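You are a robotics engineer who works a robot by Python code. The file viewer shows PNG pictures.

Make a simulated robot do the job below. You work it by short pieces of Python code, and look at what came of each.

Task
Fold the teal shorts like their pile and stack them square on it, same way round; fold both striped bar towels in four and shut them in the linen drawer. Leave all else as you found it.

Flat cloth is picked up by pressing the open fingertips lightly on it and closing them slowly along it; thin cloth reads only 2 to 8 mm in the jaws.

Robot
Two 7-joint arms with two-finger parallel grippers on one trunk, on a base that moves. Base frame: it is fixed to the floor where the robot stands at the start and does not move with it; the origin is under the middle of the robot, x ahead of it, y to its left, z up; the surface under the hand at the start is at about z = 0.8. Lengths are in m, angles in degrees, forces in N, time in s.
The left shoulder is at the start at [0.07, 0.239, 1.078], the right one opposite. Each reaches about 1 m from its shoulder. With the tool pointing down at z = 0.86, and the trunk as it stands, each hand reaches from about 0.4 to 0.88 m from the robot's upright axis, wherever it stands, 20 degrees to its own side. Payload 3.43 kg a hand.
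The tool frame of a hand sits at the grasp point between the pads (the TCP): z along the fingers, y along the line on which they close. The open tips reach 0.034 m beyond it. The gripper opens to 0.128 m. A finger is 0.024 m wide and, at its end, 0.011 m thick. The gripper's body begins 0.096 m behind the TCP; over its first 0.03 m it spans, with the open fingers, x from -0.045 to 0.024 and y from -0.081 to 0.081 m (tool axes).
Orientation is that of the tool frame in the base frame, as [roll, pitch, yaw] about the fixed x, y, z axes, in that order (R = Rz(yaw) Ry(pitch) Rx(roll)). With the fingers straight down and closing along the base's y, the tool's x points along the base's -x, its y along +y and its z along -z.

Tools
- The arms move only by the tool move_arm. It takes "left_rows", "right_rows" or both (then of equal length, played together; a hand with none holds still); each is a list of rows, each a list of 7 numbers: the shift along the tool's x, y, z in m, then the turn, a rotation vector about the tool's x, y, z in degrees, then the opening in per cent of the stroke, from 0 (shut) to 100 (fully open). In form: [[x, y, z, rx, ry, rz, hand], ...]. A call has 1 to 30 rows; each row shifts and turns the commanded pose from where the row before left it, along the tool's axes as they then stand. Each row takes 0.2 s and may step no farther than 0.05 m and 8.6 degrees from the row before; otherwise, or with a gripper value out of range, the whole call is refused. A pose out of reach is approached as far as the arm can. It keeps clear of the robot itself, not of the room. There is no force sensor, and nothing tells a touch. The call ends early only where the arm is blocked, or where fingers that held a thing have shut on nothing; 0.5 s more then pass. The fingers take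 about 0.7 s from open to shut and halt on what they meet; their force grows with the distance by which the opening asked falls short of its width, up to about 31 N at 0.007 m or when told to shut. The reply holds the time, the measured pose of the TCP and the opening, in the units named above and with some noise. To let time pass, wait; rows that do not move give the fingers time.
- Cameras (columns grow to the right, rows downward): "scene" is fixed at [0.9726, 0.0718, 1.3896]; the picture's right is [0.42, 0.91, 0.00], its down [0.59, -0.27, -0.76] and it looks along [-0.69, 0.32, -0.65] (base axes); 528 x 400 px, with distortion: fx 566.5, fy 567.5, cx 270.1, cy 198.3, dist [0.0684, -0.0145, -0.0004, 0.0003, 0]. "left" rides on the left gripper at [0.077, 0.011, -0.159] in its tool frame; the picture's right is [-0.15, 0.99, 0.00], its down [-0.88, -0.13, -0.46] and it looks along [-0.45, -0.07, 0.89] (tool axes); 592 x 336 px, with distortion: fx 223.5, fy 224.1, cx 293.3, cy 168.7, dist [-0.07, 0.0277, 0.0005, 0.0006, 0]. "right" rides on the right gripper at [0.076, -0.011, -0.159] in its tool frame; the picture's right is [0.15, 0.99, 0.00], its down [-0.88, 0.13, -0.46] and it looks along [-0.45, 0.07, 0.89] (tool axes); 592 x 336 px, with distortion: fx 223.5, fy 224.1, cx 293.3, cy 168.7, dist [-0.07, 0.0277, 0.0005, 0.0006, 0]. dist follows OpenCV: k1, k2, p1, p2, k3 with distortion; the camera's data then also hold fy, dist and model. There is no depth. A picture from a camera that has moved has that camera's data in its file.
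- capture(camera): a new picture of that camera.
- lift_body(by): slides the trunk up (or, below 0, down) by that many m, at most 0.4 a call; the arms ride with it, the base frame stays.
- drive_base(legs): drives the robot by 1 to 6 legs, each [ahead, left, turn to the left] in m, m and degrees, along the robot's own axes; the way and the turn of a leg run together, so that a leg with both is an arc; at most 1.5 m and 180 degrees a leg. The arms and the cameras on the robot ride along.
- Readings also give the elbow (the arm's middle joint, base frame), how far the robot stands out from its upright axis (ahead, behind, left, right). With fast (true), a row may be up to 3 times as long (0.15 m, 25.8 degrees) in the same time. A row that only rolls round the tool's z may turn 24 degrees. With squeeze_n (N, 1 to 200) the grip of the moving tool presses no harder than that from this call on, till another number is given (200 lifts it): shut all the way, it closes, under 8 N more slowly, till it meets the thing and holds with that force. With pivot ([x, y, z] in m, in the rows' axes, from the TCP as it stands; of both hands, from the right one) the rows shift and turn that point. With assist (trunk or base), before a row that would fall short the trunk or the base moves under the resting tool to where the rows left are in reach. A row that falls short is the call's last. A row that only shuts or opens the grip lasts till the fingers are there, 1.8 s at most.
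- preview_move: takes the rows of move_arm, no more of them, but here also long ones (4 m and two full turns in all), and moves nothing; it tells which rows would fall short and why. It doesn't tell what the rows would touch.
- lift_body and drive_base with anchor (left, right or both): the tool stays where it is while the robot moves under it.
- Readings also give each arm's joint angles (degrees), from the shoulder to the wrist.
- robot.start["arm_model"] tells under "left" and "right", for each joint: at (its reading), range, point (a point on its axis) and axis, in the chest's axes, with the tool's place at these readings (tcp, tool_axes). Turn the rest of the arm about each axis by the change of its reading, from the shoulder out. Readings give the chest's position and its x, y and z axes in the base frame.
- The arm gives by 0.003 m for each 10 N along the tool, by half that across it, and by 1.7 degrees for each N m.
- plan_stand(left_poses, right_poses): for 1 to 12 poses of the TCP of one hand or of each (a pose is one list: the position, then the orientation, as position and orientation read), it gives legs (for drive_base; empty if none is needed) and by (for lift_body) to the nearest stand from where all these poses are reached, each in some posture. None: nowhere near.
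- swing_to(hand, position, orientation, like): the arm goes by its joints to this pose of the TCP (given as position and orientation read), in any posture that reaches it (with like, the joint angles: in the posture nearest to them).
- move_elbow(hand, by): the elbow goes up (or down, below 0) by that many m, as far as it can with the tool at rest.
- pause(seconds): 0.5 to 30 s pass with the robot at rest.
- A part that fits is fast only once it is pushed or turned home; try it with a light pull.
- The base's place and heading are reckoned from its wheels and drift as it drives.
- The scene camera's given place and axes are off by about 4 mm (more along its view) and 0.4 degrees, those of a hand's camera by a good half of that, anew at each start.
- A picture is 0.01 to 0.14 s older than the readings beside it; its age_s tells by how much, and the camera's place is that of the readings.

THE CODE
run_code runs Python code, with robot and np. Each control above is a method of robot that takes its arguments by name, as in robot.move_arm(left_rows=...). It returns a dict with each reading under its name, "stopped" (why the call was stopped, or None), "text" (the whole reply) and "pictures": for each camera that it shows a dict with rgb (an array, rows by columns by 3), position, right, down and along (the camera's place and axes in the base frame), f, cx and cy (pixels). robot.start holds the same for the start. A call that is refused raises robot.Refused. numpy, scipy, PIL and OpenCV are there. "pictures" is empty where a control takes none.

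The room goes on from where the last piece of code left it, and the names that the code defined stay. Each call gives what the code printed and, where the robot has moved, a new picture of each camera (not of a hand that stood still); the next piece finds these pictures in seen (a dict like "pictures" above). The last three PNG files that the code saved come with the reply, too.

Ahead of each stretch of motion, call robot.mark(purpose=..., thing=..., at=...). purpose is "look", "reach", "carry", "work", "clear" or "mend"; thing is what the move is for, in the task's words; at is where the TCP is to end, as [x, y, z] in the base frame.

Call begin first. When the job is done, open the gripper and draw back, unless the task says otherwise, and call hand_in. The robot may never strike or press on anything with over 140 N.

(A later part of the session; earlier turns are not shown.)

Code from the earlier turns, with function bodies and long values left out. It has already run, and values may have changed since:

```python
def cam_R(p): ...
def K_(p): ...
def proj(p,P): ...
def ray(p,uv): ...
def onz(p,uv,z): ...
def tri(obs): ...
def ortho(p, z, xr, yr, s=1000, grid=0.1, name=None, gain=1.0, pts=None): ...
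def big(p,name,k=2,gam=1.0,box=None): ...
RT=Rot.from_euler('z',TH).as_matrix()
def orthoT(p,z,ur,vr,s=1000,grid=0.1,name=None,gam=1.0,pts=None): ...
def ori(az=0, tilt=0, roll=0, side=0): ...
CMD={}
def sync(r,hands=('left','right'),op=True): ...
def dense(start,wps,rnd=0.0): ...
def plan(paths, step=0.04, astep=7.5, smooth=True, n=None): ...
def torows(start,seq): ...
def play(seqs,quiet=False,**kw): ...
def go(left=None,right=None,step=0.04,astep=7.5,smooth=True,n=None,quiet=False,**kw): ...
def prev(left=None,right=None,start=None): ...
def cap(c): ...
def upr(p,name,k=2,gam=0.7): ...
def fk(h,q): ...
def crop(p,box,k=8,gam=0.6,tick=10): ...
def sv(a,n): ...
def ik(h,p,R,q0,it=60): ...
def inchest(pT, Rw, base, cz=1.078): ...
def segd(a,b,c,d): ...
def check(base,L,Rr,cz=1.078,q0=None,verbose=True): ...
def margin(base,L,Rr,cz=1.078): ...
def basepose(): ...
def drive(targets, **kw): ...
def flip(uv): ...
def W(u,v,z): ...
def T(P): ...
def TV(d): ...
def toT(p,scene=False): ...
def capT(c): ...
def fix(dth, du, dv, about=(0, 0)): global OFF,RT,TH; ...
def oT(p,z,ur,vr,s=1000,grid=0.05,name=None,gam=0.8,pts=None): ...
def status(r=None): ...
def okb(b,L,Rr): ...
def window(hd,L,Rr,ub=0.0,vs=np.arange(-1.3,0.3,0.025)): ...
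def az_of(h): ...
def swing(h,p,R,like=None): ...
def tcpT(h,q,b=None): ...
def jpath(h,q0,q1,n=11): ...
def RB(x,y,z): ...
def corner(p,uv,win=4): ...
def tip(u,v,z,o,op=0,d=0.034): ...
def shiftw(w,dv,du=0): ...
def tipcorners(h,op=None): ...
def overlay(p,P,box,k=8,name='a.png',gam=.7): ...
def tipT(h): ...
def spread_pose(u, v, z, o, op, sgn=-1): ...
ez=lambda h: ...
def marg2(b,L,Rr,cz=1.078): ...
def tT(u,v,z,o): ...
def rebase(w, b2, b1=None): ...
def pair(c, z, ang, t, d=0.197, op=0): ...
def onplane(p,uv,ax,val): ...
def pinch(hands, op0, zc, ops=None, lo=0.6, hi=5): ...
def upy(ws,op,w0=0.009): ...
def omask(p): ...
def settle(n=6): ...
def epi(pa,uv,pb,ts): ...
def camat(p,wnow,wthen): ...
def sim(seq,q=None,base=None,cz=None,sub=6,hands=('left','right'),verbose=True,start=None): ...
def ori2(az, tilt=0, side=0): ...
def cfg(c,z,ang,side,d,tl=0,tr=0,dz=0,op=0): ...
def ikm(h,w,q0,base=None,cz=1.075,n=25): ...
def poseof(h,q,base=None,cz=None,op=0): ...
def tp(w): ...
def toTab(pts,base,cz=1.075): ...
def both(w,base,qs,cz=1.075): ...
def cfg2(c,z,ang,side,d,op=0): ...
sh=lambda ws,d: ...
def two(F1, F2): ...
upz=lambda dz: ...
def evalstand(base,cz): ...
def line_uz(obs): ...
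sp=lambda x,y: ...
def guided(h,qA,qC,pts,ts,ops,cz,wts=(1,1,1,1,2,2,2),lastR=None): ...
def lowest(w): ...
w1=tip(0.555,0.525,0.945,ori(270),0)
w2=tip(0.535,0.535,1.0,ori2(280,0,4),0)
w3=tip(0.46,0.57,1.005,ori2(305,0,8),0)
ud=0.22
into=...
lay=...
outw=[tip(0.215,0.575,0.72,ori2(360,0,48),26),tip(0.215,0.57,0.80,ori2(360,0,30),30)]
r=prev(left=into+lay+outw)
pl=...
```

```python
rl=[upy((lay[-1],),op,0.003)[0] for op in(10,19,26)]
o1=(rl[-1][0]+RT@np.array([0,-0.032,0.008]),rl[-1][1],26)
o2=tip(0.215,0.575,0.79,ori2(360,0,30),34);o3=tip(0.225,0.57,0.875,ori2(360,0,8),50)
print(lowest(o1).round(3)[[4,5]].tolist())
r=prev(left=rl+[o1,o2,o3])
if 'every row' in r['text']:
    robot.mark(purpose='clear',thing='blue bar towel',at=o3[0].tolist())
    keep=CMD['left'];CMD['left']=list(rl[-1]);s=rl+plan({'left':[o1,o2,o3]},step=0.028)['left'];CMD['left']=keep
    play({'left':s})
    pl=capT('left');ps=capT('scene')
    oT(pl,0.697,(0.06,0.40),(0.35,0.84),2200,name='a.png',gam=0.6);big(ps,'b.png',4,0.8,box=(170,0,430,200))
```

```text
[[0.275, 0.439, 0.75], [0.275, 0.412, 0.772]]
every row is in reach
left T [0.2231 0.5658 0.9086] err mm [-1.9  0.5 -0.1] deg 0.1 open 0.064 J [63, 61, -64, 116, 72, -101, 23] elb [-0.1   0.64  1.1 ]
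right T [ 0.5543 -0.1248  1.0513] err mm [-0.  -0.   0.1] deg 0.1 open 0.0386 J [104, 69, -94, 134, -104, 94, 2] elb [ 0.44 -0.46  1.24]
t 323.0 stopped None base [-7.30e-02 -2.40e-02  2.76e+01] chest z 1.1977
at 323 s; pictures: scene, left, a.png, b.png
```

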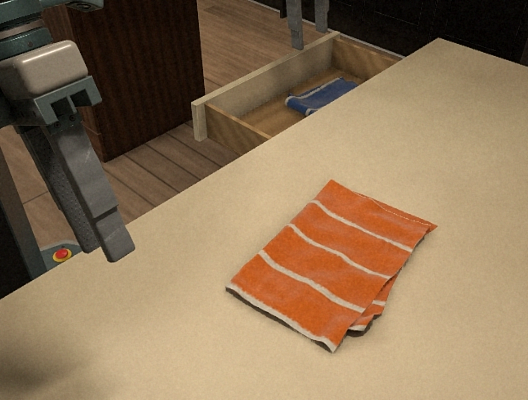

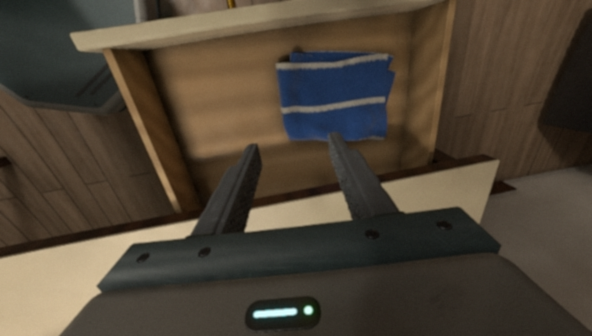

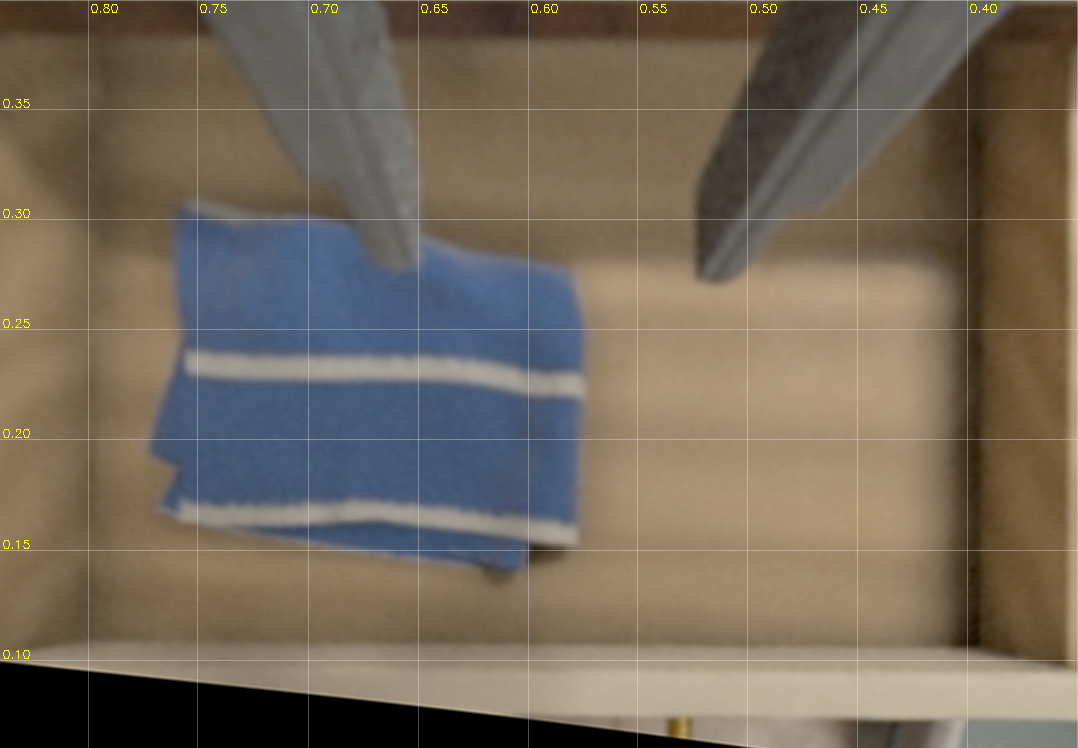

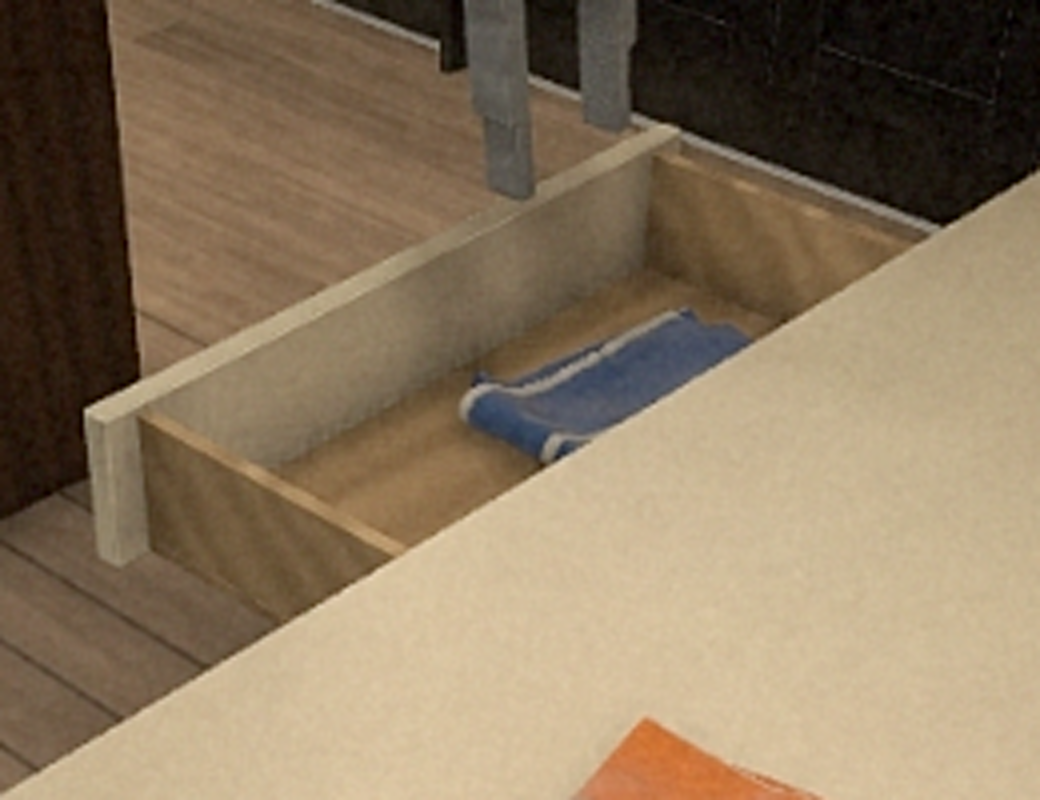

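```python
print('R wall top inner',onz(pl,[(116,53),(150,122),(185,205)],0.762).round(3).tolist(),'floor edge',onz(pl,[(148,52),(170,120),(196,195)],0.688).round(3).tolist())
print('L wall top inner',onz(pl,[(449,10),(436,130)],0.762).round(3).tolist(),'floor',onz(pl,[(416,14),(406,150)],0.688).round(3).tolist())
sv(crop(pl,(70,20,230,220),5,0.7),'c.png')
oo=ori(367)
wl=[tip(0.40,0.38,0.90,ori(364),56),tip(0.58,0.20,0.89,oo,58),tip(0.605,0.18,0.875,oo,58)]
fut=[tip(0.605,0.18,0.80,oo,0),tip(0.60,0.18,0.96,oo,0),tip(0.40,0.34,0.97,ori2(362,0,-6),0),tip(0.22,0.44,0.95,ori2(360,0,-12),0),tip(0.22,0.415,0.815,ori2(360,0,-22),0),tip(0.22,0.53,0.712,ori2(360,0,-50),0),tip(0.22,0.56,0.735,ori2(360,0,-50),26)]
r=prev(left=wl+fut);sim([(w,) for w in wl+fut],hands=('left',))
if 'every row' in r['text']:
    robot.mark(purpose='reach',thing='orange bar towel, middle of the half',at=wl[-1][0].tolist())
    go(left=wl,step=0.045)
    pl=capT('left');ps=capT('scene')
    oT(pl,0.805,(0.46,0.76),(0.0,0.38),2200,name='a.png')
```

```text
R wall top inner [[0.111, 0.394, 0.762], [0.194, 0.399, 0.762], [0.328, 0.398, 0.762]] floor edge [[0.108, 0.398, 0.688], [0.208, 0.393, 0.688], [0.354, 0.387, 0.688]]
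L wall top inner [[0.12, 0.806, 0.762], [0.282, 0.81, 0.762]] floor [[0.113, 0.81, 0.688], [0.346, 0.81, 0.688]]
every row is in reach
l e0.000 q[70, 29, -65, 100, 75, -107, 41] w[0.6, 0.14, -0.03] 
l e0.000 q[77, -6, -70, 57, 68, -100, 38] w[0.68, -0.11, -0.04] 
l e0.000 q[78, -12, -71, 46, 67, -96, 34] w[0.69, -0.14, -0.05] 
l e0.000 q[72, -13, -74, 41, 64, -90, 31] w[0.69, -0.14, -0.13] 
l e0.000 q[84, -11, -68, 49, 70, -103, 36] w[0.69, -0.13, 0.03] 
l e0.000 q[72, 26, -58, 101, 83, -112, 44] w[0.6, 0.13, 0.04] 
l e0.000 q[59, 54, -47, 121, 94, -107, 35] w[0.5, 0.32, 0.02] 
l e0.000 q[43, 55, -49, 115, 88, -92, 24] w[0.51, 0.34, -0.13] 
l e0.000 q[40, 47, -47, 61, 107, -98, -25] w[0.61, 0.54, -0.31] 
l e0.000 q[43, 47, -47, 56, 106, -102, -27] w[0.62, 0.56, -0.29] 
left T [0.6045 0.1815 0.9096] err mm [-0.5  1.5  0.6] deg 0.2 open 0.0729 J [80, -10, -76, 50, 72, -95, 36] elb [0.29 0.32 1.13]
right T [ 0.5546 -0.1251  1.0512] err mm [ 0.3 -0.4  0. ] deg 0.1 open 0.0386 J [105, 68, -94, 134, -103, 95, 2] elb [ 0.44 -0.46  1.24]
t 326.4 stopped None base [-7.30e-02 -2.40e-02  2.76e+01] chest z 1.1966
at 326 s; pictures: scene, left, c.png, a.png
```

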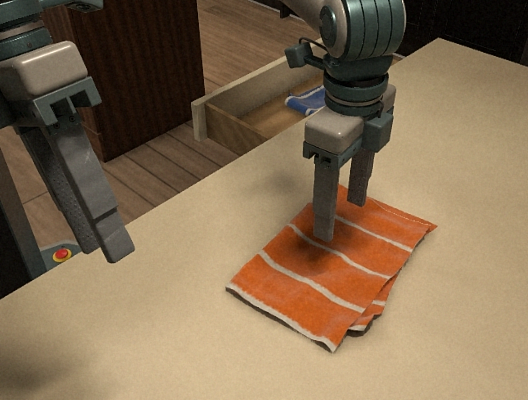

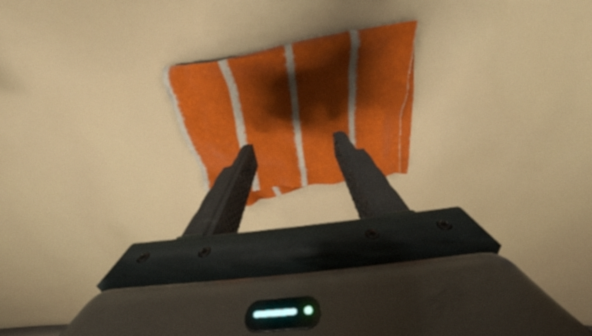

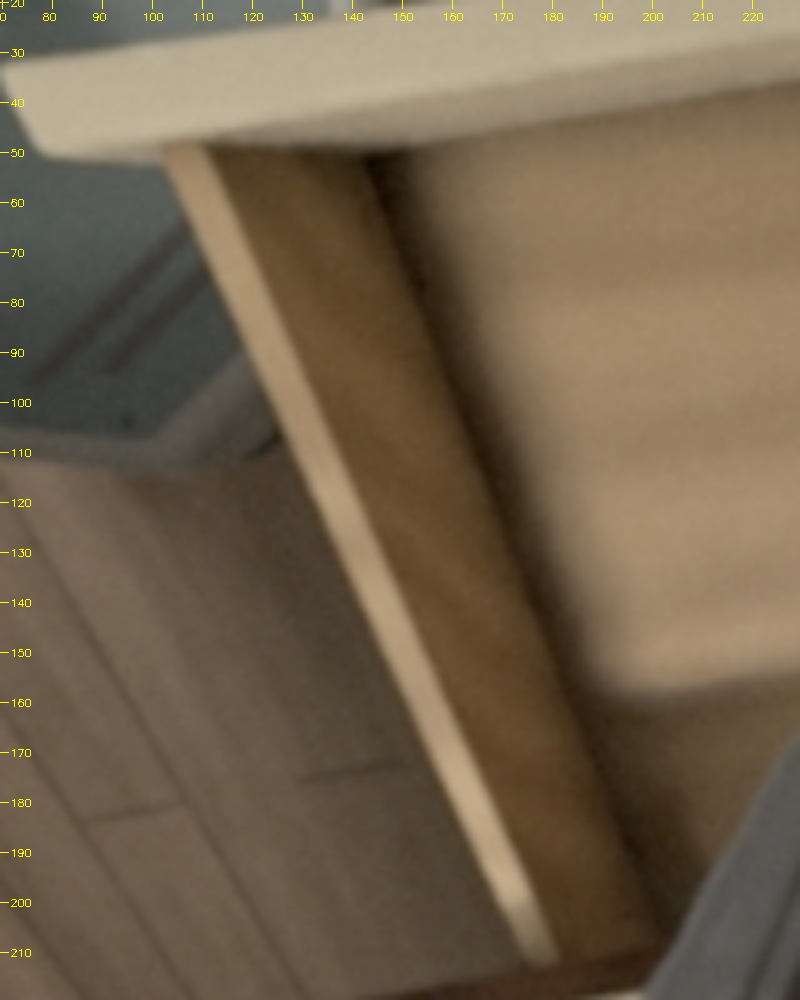

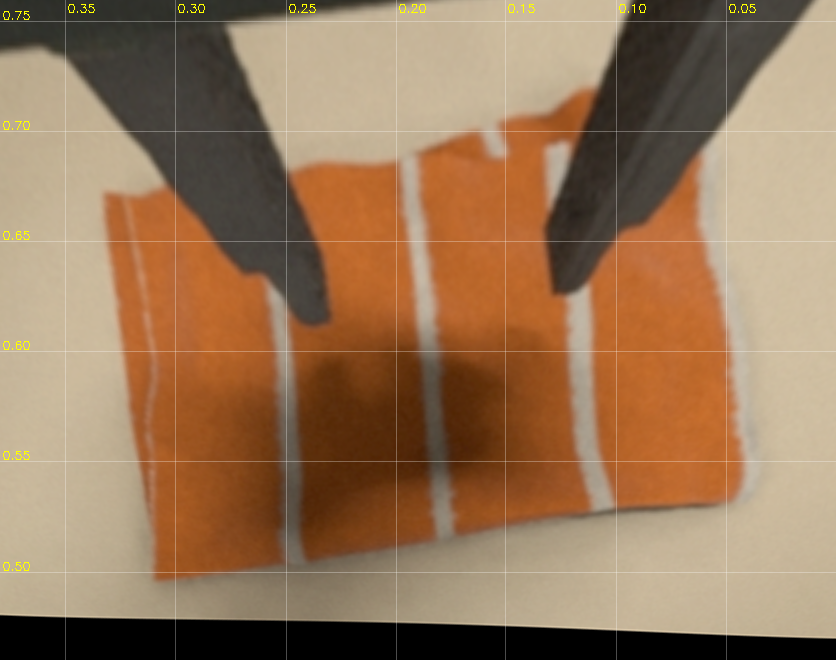

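```python
pl0=pl
robot.mark(purpose='reach',thing='orange bar towel, pinch the middle',at=W(0.605,0.18,0.835).tolist())
ok=pinch({'left':(0.605,0.18,oo)},58,0.8348);print(ok)
pl=capT('left');ps=capT('scene')
oT(pl,0.805,(0.46,0.76),(0.0,0.38),2200,name='a.png');oT(ps,0.805,(0.46,0.76),(0.0,0.38),2200,name='b.png');sv(crop(ps,(220,160,470,385),4,0.8),'c.png')
```

```text
left T [0.6048 0.1812 0.8362] err mm [-0.2  1.2  1.4] deg 0.2 open 0.0729 J [75, -11, -79, 45, 70, -89, 34] elb [0.29 0.31 1.09]
right T [ 0.5548 -0.1258  1.051 ] err mm [ 0.5 -1.  -0.2] deg 0.1 open 0.0386 J [105, 68, -94, 134, -104, 95, 2] elb [ 0.44 -0.46  1.24]
t 328.0 stopped None base [-7.30e-02 -2.40e-02  2.76e+01] chest z 1.1977
left T [0.6051 0.1798 0.8361] err mm [ 0.1 -0.2  1.3] deg 0.2 open 0.0043 J [75, -11, -79, 45, 70, -89, 34] elb [0.29 0.31 1.09]
right T [ 0.5547 -0.1258  1.051 ] err mm [ 0.4 -1.  -0.2] deg 0.1 open 0.0386 J [105, 68, -94, 134, -104, 95, 2] elb [ 0.44 -0.46  1.24]
t 335.8 stopped None base [-7.30e-02 -2.40e-02  2.76e+01] chest z 1.1977
True
at 336 s; pictures: scene, left, a.png, b.png, c.png
```

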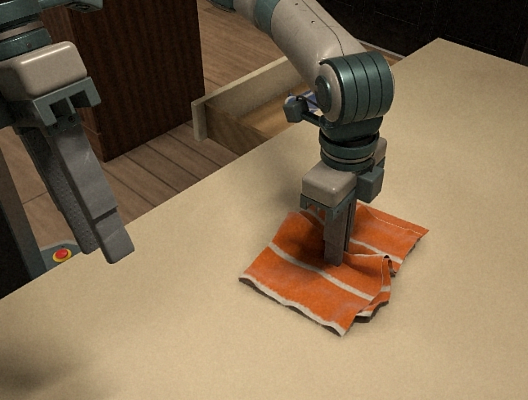

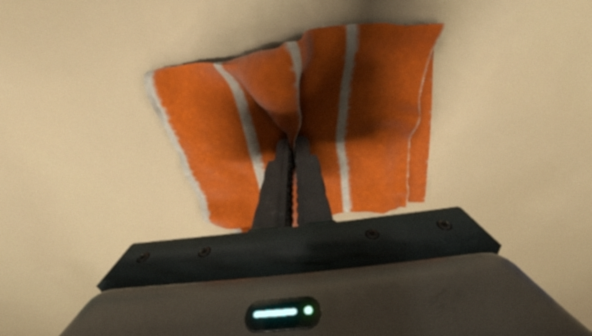

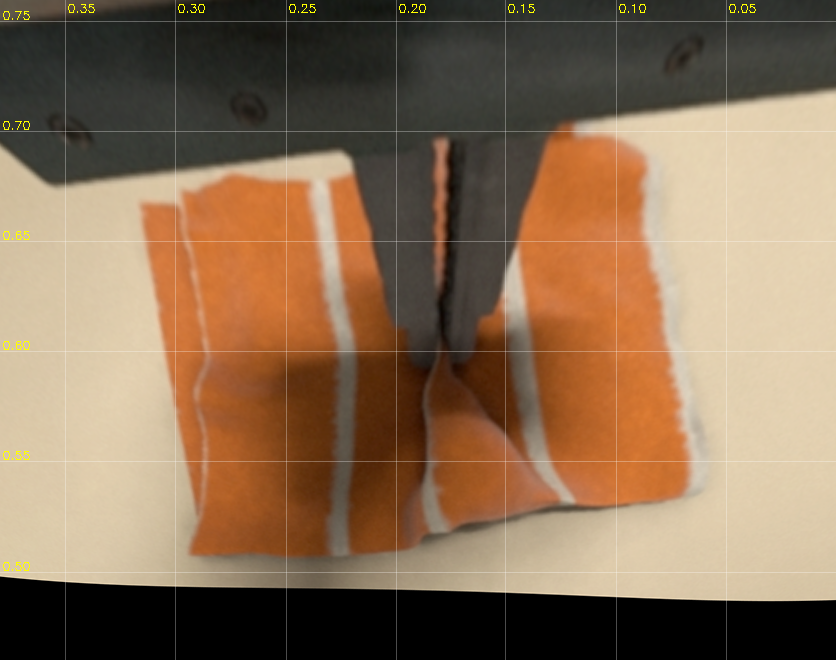

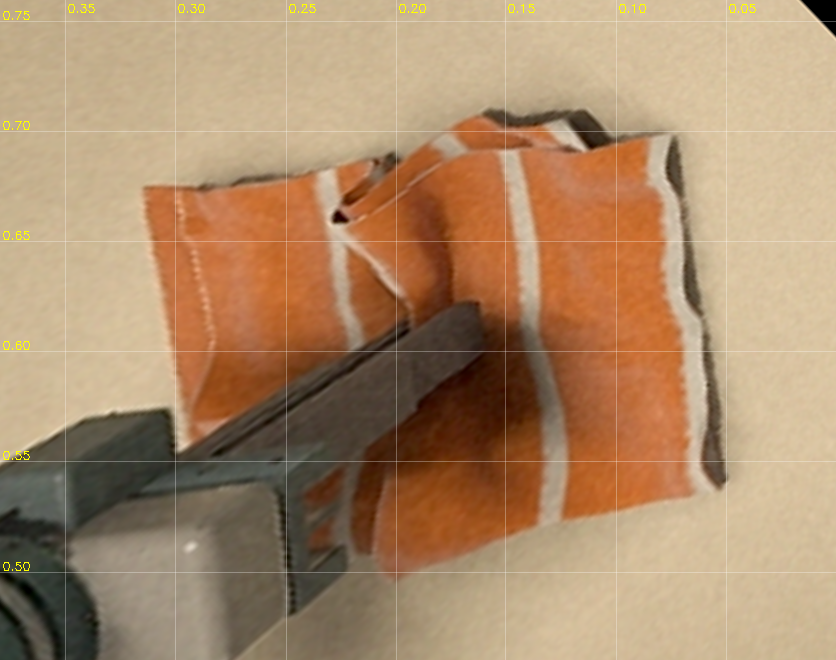

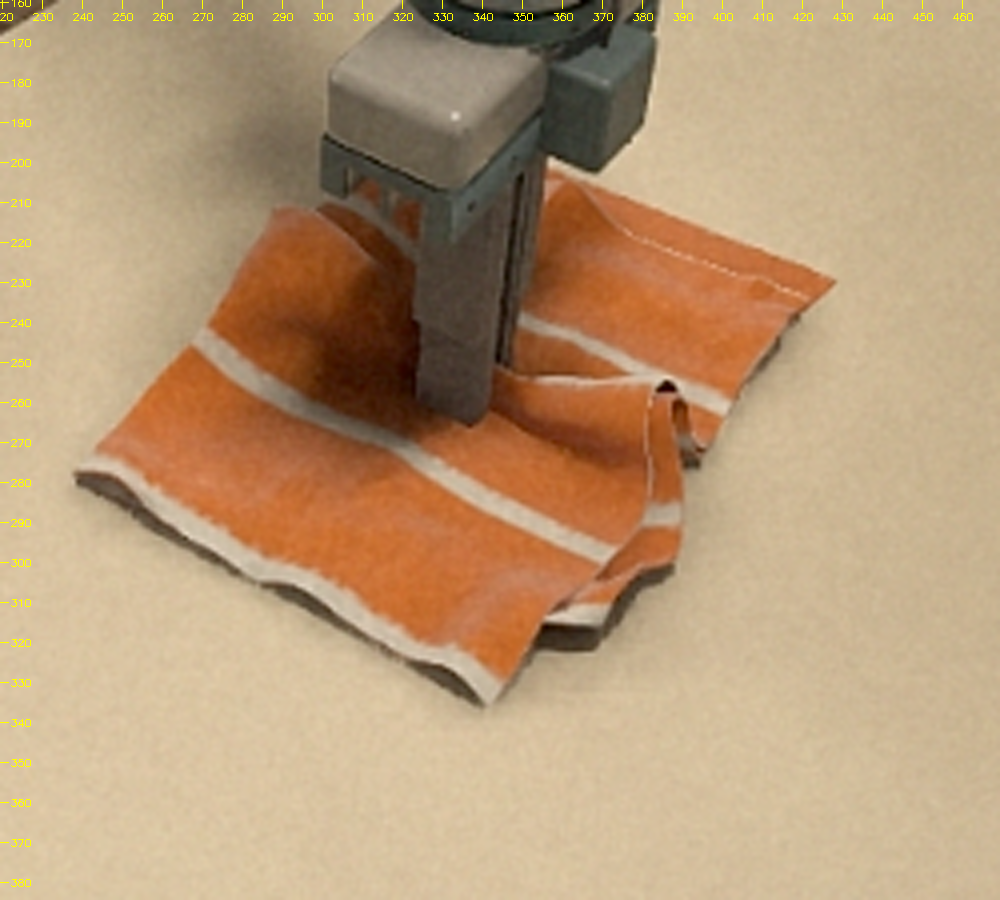

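```python
w1=tip(0.605,0.18,0.90,oo,0);w2=tip(0.59,0.195,0.965,ori2(366,0,-2),0)
robot.mark(purpose='work',thing='orange bar towel, second fold',at=w2[0].tolist())
go(left=[w1,w2],step=0.022)
pl=capT('left');ps=capT('scene');pr=capT('right')
big(pl,'b.png',4,0.7,box=(150,10,450,230));sv(crop(ps,(260,100,460,320),4,0.8),'a.png');big(pr,'c.png',2,0.8)
```

```text
left T [0.5896 0.1965 0.9999] err mm [-0.3  0.3  0.9] deg 0.3 open 0.0031 J [85, -5, -72, 57, 77, -101, 39] elb [0.29 0.35 1.17]
right T [ 0.5548 -0.1257  1.0509] err mm [ 0.5 -1.  -0.3] deg 0.1 open 0.0386 J [105, 68, -94, 134, -104, 95, 2] elb [ 0.44 -0.46  1.24]
t 338.1 stopped None base [-7.30e-02 -2.40e-02  2.76e+01] chest z 1.1976
at 338 s; pictures: scene, left, b.png, a.png, c.png
```

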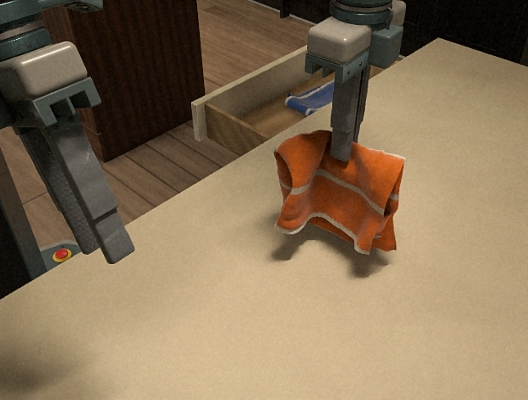

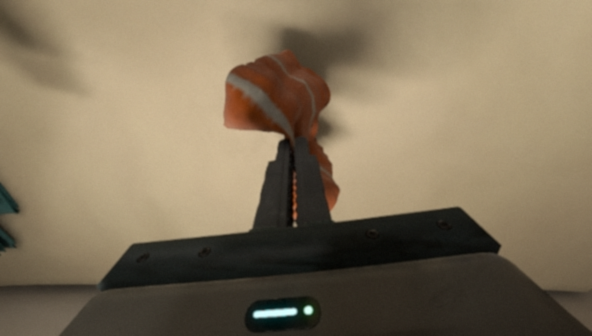

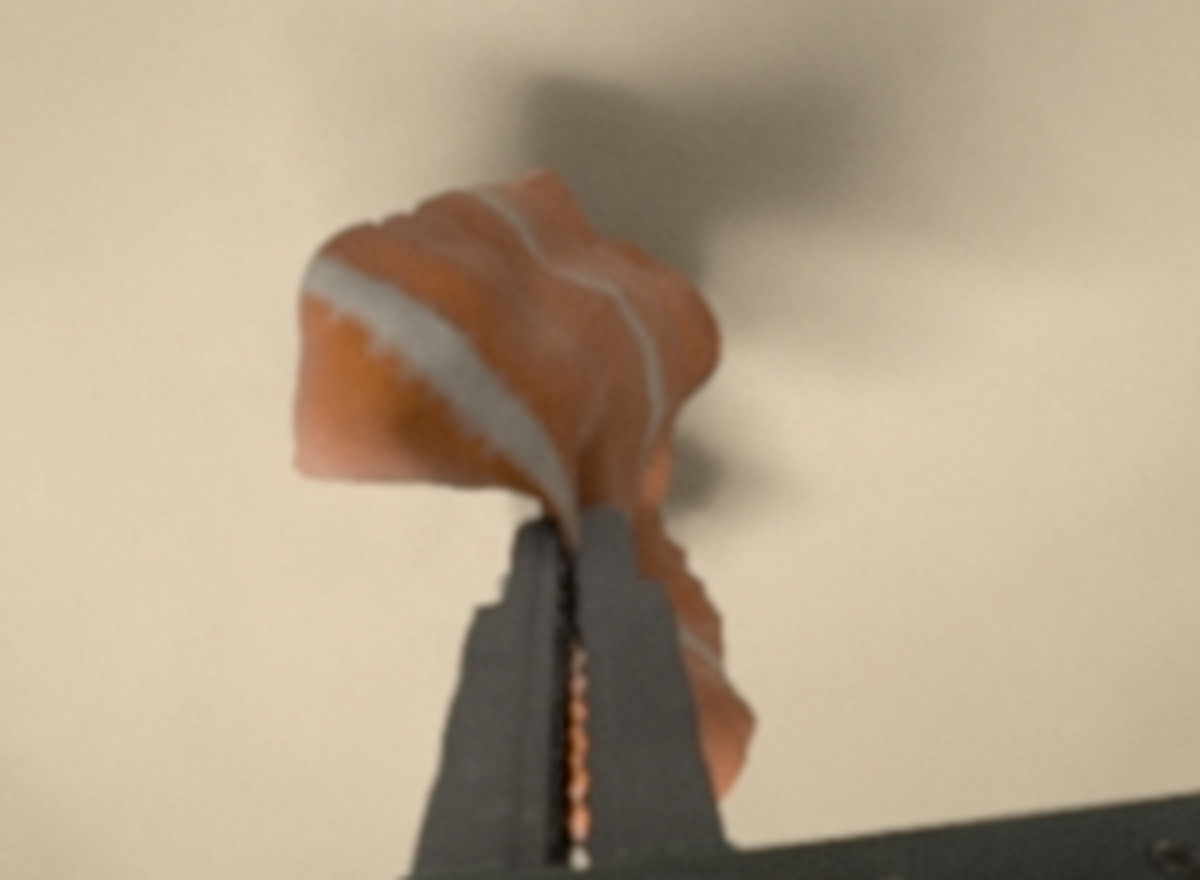

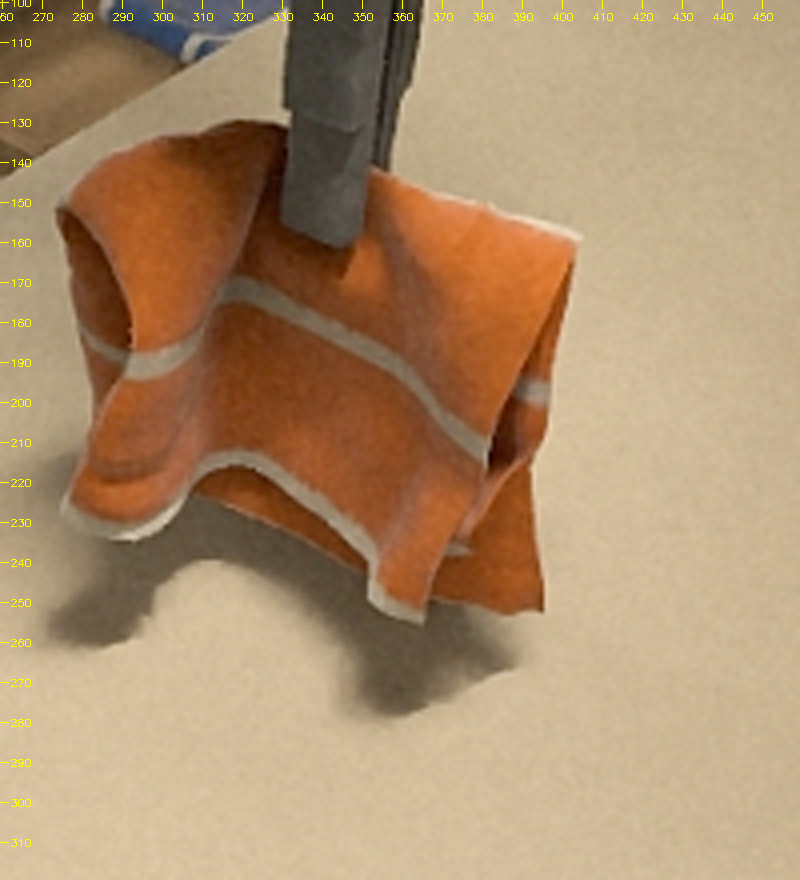

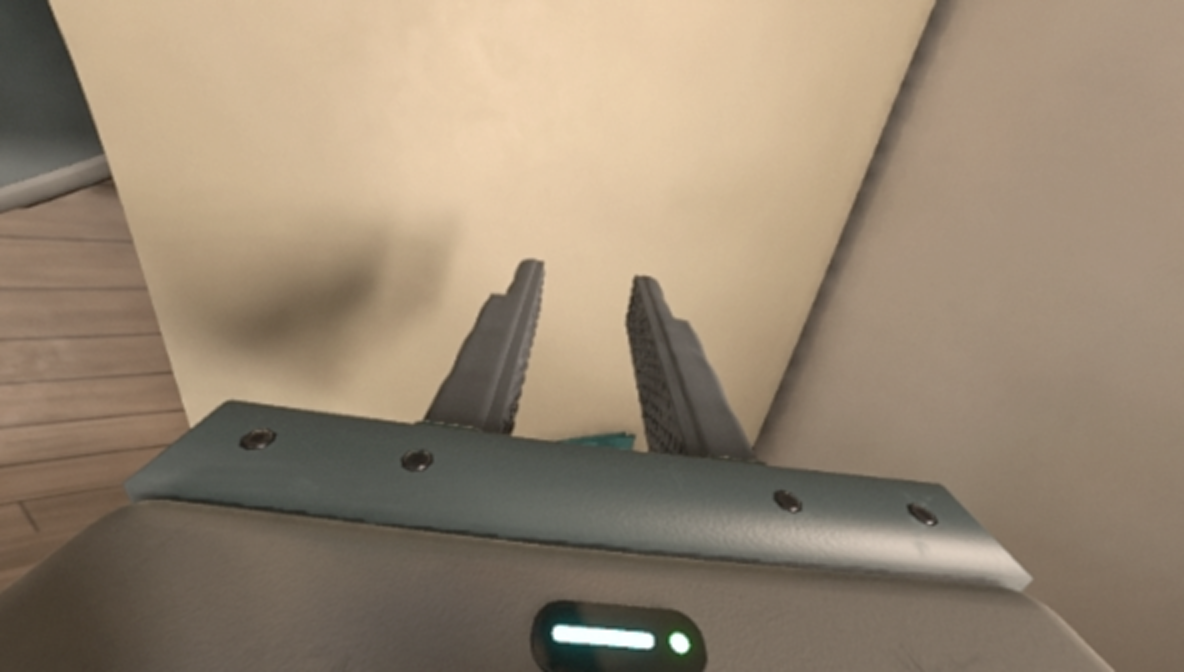

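```python
ud=0.222
into=[tip(0.41,0.34,0.978,ori2(362,0,-6),0),tip(0.25,0.445,0.968,ori2(360,0,-11),0),tip(ud,0.455,0.94,ori2(360,0,-13),0),tip(ud,0.45,0.875,ori2(360,0,-17),0),tip(ud,0.419,0.826,ori2(360,0,-22),0)]
lay=[tip(ud,0.44,0.80,ori2(360,0,-28),0),tip(ud,0.51,0.734,ori2(360,0,-46),0),tip(ud,0.532,0.713,ori2(360,0,-51),0)]
outw=[tip(ud,0.56,0.745,ori2(360,0,-50),26),tip(ud,0.55,0.83,ori2(360,0,-25),30)]
r=prev(left=into+lay+outw)
print(lowest(lay[-1]).round(3).tolist())
if 'every row' in r['text']:
    robot.mark(purpose='carry',thing='orange bar towel, into the linen drawer',at=lay[-1][0].tolist())
    s=plan({'left':into},step=0.03,astep=6);keep=CMD['left'];CMD['left']=list(into[-1])
    s['left']+=plan({'left':lay},step=0.02)['left'];CMD['left']=keep
    play(s)
    pl=capT('left');ps=capT('scene')
    sv(crop(pl,(190,20,400,240),4,0.6),'b.png');big(ps,'a.png',4,0.8,box=(170,0,430,200));oT(pl,0.697,(0.08,0.36),(0.36,0.64),2600,name='c.png',gam=0.6)
```

```text
every row is in reach
[[0.234, 0.525, 0.722], [0.234, 0.539, 0.704], [0.21, 0.525, 0.722], [0.21, 0.539, 0.704], [0.282, 0.58, 0.861], [0.282, 0.606, 0.882], [0.282, 0.687, 0.729], [0.282, 0.713, 0.75], [0.192, 0.58, 0.861], [0.192, 0.606, 0.882], [0.192, 0.687, 0.729], [0.192, 0.713, 0.75], [0.122, 0.656, 0.852], [0.122, 0.694, 0.805]]
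left T [0.2214 0.5592 0.735 ] err mm [-0.6  0.7  0.6] deg 0.1 open 0.0031 J [48, 50, -66, 60, 119, -92, -29] elb [-0.06  0.6   1.01]
right T [ 0.5542 -0.1244  1.0513] err mm [-0.1  0.3  0.1] deg 0.1 open 0.0386 J [104, 69, -94, 134, -104, 94, 2] elb [ 0.44 -0.46  1.24]
t 347.7 stopped None base [-7.30e-02 -2.40e-02  2.76e+01] chest z 1.1984
at 348 s; pictures: scene, left, b.png, a.png, c.png
```

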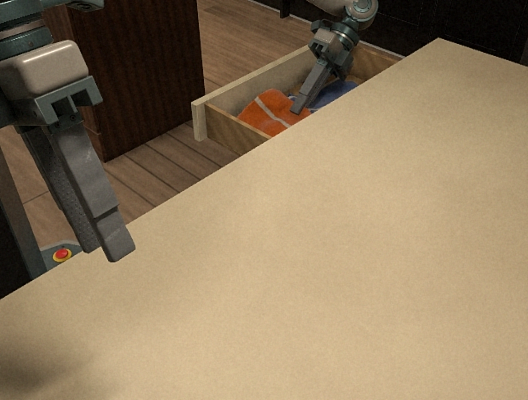

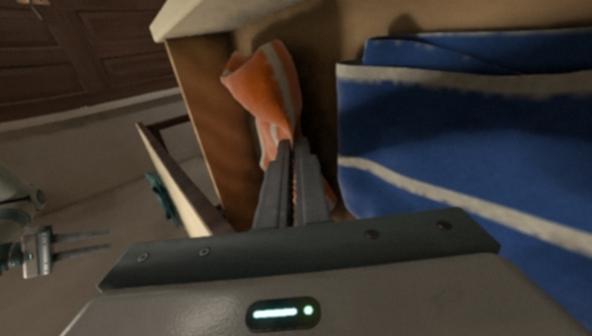

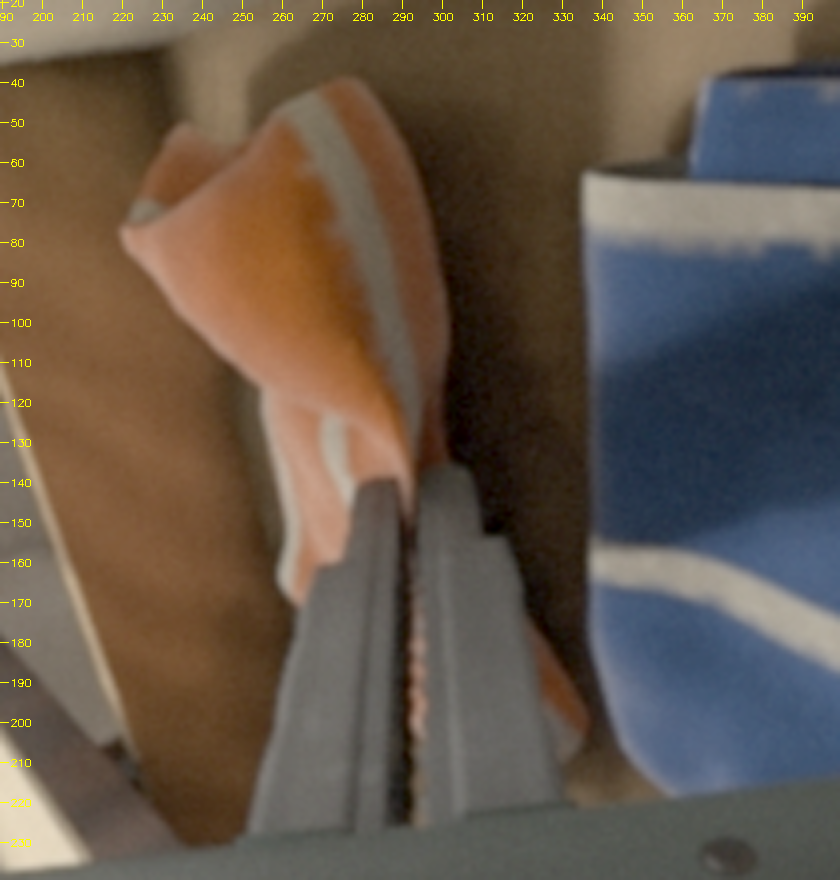

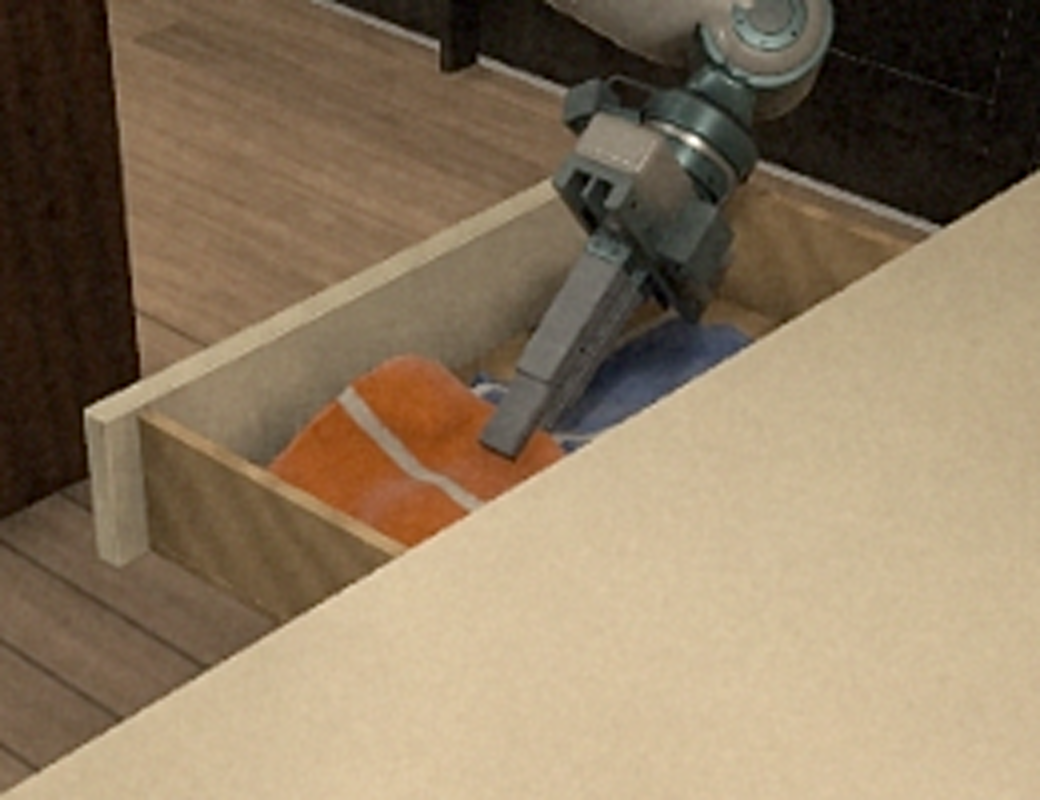

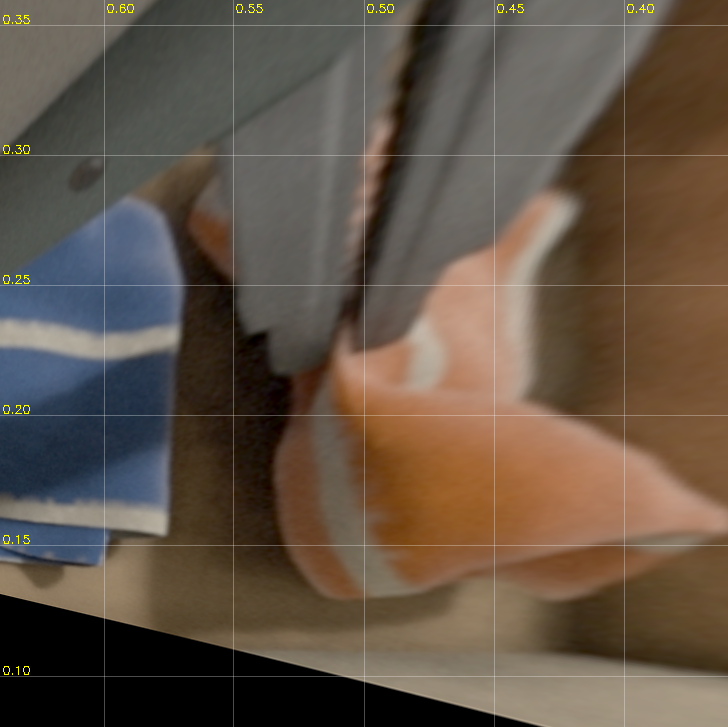

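```python
dn=lambda w,op,w0:(w[0]-w[1].apply([0,(op*0.00128-w0)/2,0]),w[1],op)
print(TV(lay[-1][1].apply([0,1,0])))
rl=[dn(lay[-1],op,0.003) for op in(10,19,26)]
o1=(rl[-1][0]+RT@np.array([0,0.028,0.02]),rl[-1][1],26)
o2=tip(ud,0.545,0.80,ori2(360,0,-26),16);o3=tip(0.215,0.50,0.84,ori2(360,0,-4),0)
print(lowest(o1).round(3)[:4].tolist())
r=prev(left=rl+[o1,o2,o3])
if 'every row' in r['text']:
    robot.mark(purpose='clear',thing='orange bar towel',at=o3[0].tolist())
    keep=CMD['left'];CMD['left']=list(rl[-1]);s=rl+plan({'left':[o1,o2,o3]},step=0.026)['left'];CMD['left']=keep
    play({'left':s})
    pl=capT('left');ps=capT('scene')
    oT(pl,0.697,(0.06,0.40),(0.35,0.84),2200,name='a.png',gam=0.6);big(ps,'b.png',6,0.8,box=(190,50,370,170))
```

```text
[-9.86527592e-19  6.29320391e-01 -7.77145961e-01]
[[0.234, 0.533, 0.766], [0.234, 0.568, 0.723], [0.21, 0.533, 0.766], [0.21, 0.568, 0.723]]
every row is in reach
left T [0.2148 0.5034 0.8743] err mm [-0.2  1.   0.4] deg 0.1 open 0.0 J [64, 62, -72, 118, 81, -90, 26] elb [-0.1   0.64  1.11]
right T [ 0.5543 -0.1246  1.0513] err mm [0.1 0.2 0.1] deg 0.1 open 0.0386 J [104, 69, -94, 134, -104, 94, 2] elb [ 0.44 -0.46  1.24]
t 350.6 stopped None base [-7.30e-02 -2.40e-02  2.76e+01] chest z 1.1982
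at 351 s; pictures: scene, left, a.png, b.png
```

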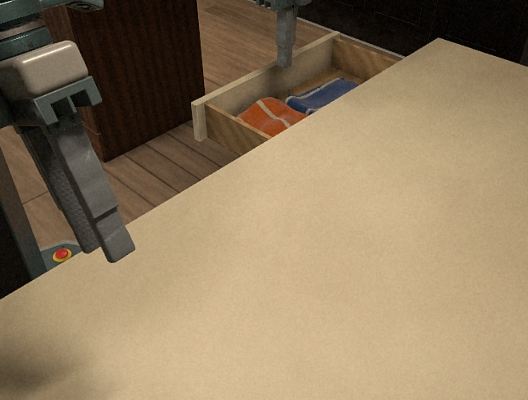

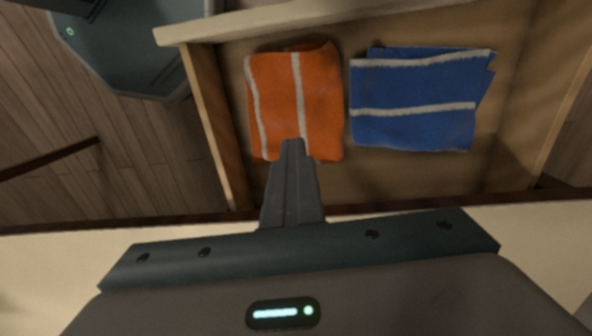

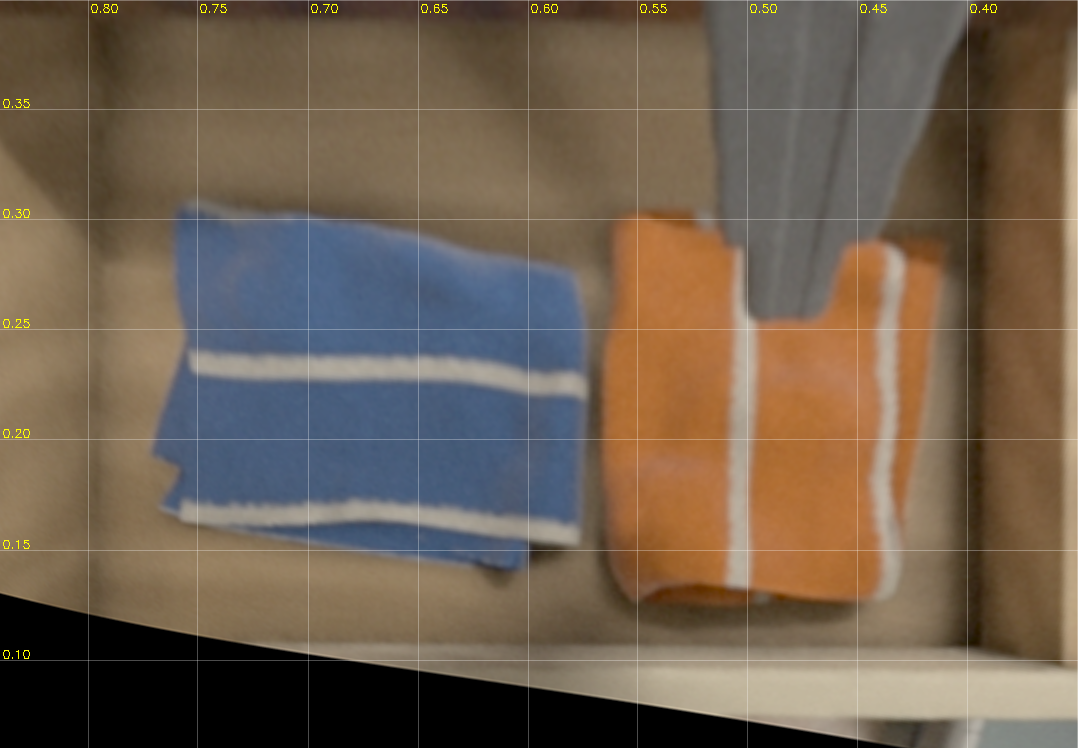

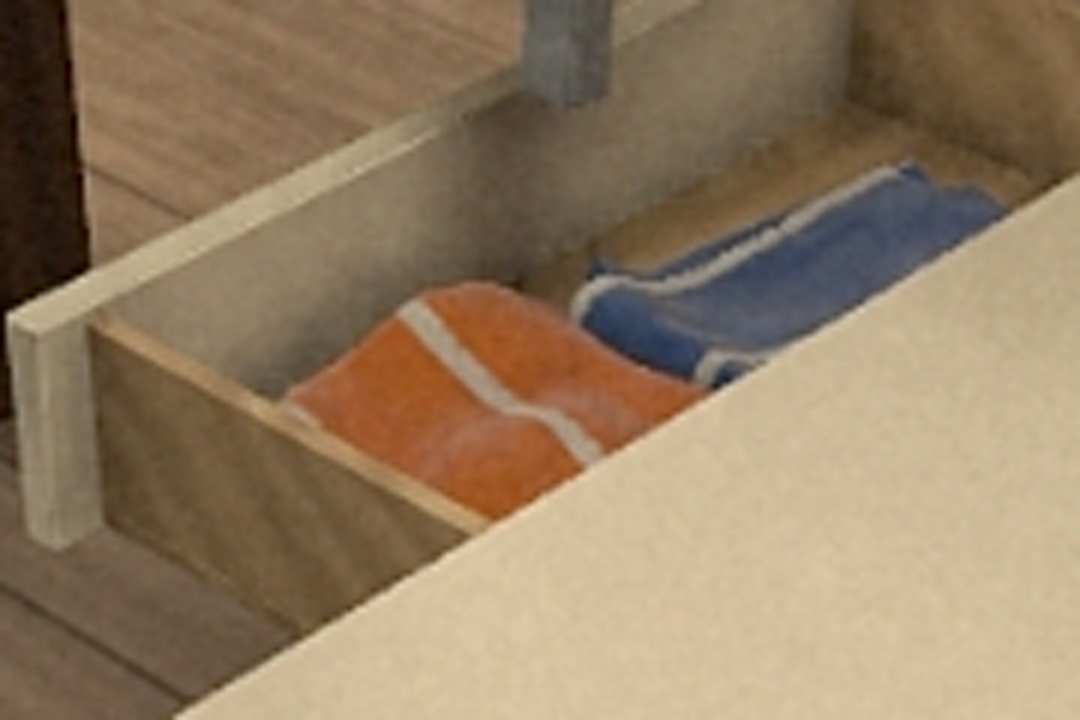

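```python
sq=lambda x,y:(190+x/6-0.42,50+y/6-0.42)
print('orange stripe front end',tri([(ps,sq(410,310)),(pl,(295.5,53))]))
print('orange loop corner',tri([(ps,sq(490,284)),(pl,(331,45))]))
print('orange border front end',tri([(ps,sq(288,405)),(pl,(247,56))]))
print('blue fold border',tri([(ps,sq(590,288)),(pl,(355,62))]))
print('blue fold stripe',tri([(ps,sq(715,358)),(pl,(354,113))]))
print('blue free corner',tri([(ps,sq(893,170)),(pl,(489,53))]))
sv(crop(pl,(230,30,510,175),4,0.6),'a.png')
```

```text
orange stripe front end (array([0.13312676, 0.505653  , 0.72238153]), [0.002808870169142961, 0.002808870169143111])
orange loop corner (array([0.13086532, 0.55121702, 0.71373454]), [0.002113850949612174, 0.002113850949612052])
orange border front end (array([0.12841868, 0.44159959, 0.70761075]), [0.0002898581688716671, 0.00028985816887155486])
blue fold border (array([0.15544514, 0.58125857, 0.7093051 ]), [0.001541077222029735, 0.0015410772220295775])
blue fold stripe (array([0.22287535, 0.57774157, 0.70786017]), [0.0016531479859680364, 0.0016531479859681493])
blue free corner (array([0.16790543, 0.75637677, 0.69663506]), [0.0013921197630110409, 0.0013921197630111836])
at 351 s; pictures: a.png
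```

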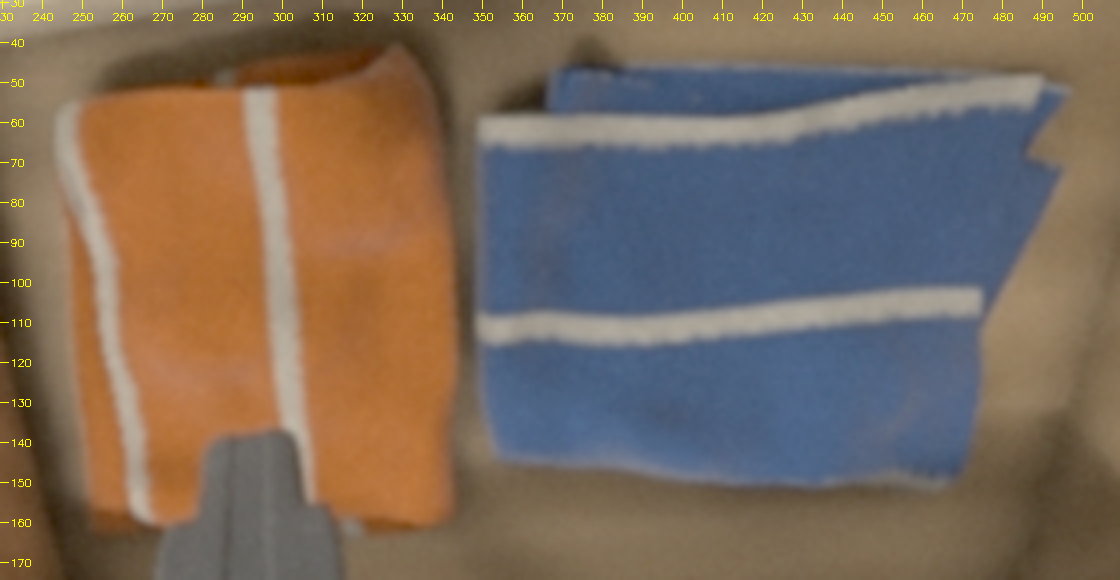

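```python
ov=ori(360)
pp=lambda z:tip(0.146,0.519,z,ov,24)
r=prev(left=[pp(0.76),pp(0.69)])
if 'every row' in r['text']:
    robot.mark(purpose='work',thing='orange bar towel, press the fold flat',at=pp(0.697)[0].tolist())
    s=plan({'left':[tip(0.16,0.515,0.785,ov,18),pp(0.73)]},step=0.035)['left']+[pp(0.713),pp(0.703),pp(0.698)]
    play({'left':s});e=ez('left');print(e)
    if e<1.0:
        play({'left':[pp(0.695),pp(0.695)]});print(ez('left'))
    pl=capT('left');ps=capT('scene');big(ps,'b.png',6,0.8,box=(190,50,370,170))
```

```text
every row is in reach
left T [0.1455 0.5202 0.7325] err mm [-0.5  1.2  0.5] deg 0.1 open 0.0289 J [51, 67, -80, 118, 64, -74, 25] elb [-0.16  0.63  1.08]
right T [ 0.5542 -0.1247  1.0514] err mm [-0.1  0.1  0.2] deg 0.1 open 0.0386 J [104, 69, -94, 134, -104, 94, 2] elb [ 0.44 -0.46  1.24]
t 352.8 stopped None base [-7.30e-02 -2.40e-02  2.76e+01] chest z 1.1972
0.500000000000056
left T [0.1452 0.5196 0.7301] err mm [-0.8  0.6  1.1] deg 0.1 open 0.0289 J [50, 67, -80, 117, 63, -74, 26] elb [-0.16  0.63  1.08]
right T [ 0.5542 -0.1247  1.0513] err mm [-0.1  0.1  0.1] deg 0.1 open 0.0386 J [104, 69, -94, 134, -104, 94, 2] elb [ 0.44 -0.46  1.24]
t 353.5 stopped None base [-7.30e-02 -2.40e-02  2.76e+01] chest z 1.1972
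1.0999999999999899
at 354 s; pictures: scene, left, b.png
```

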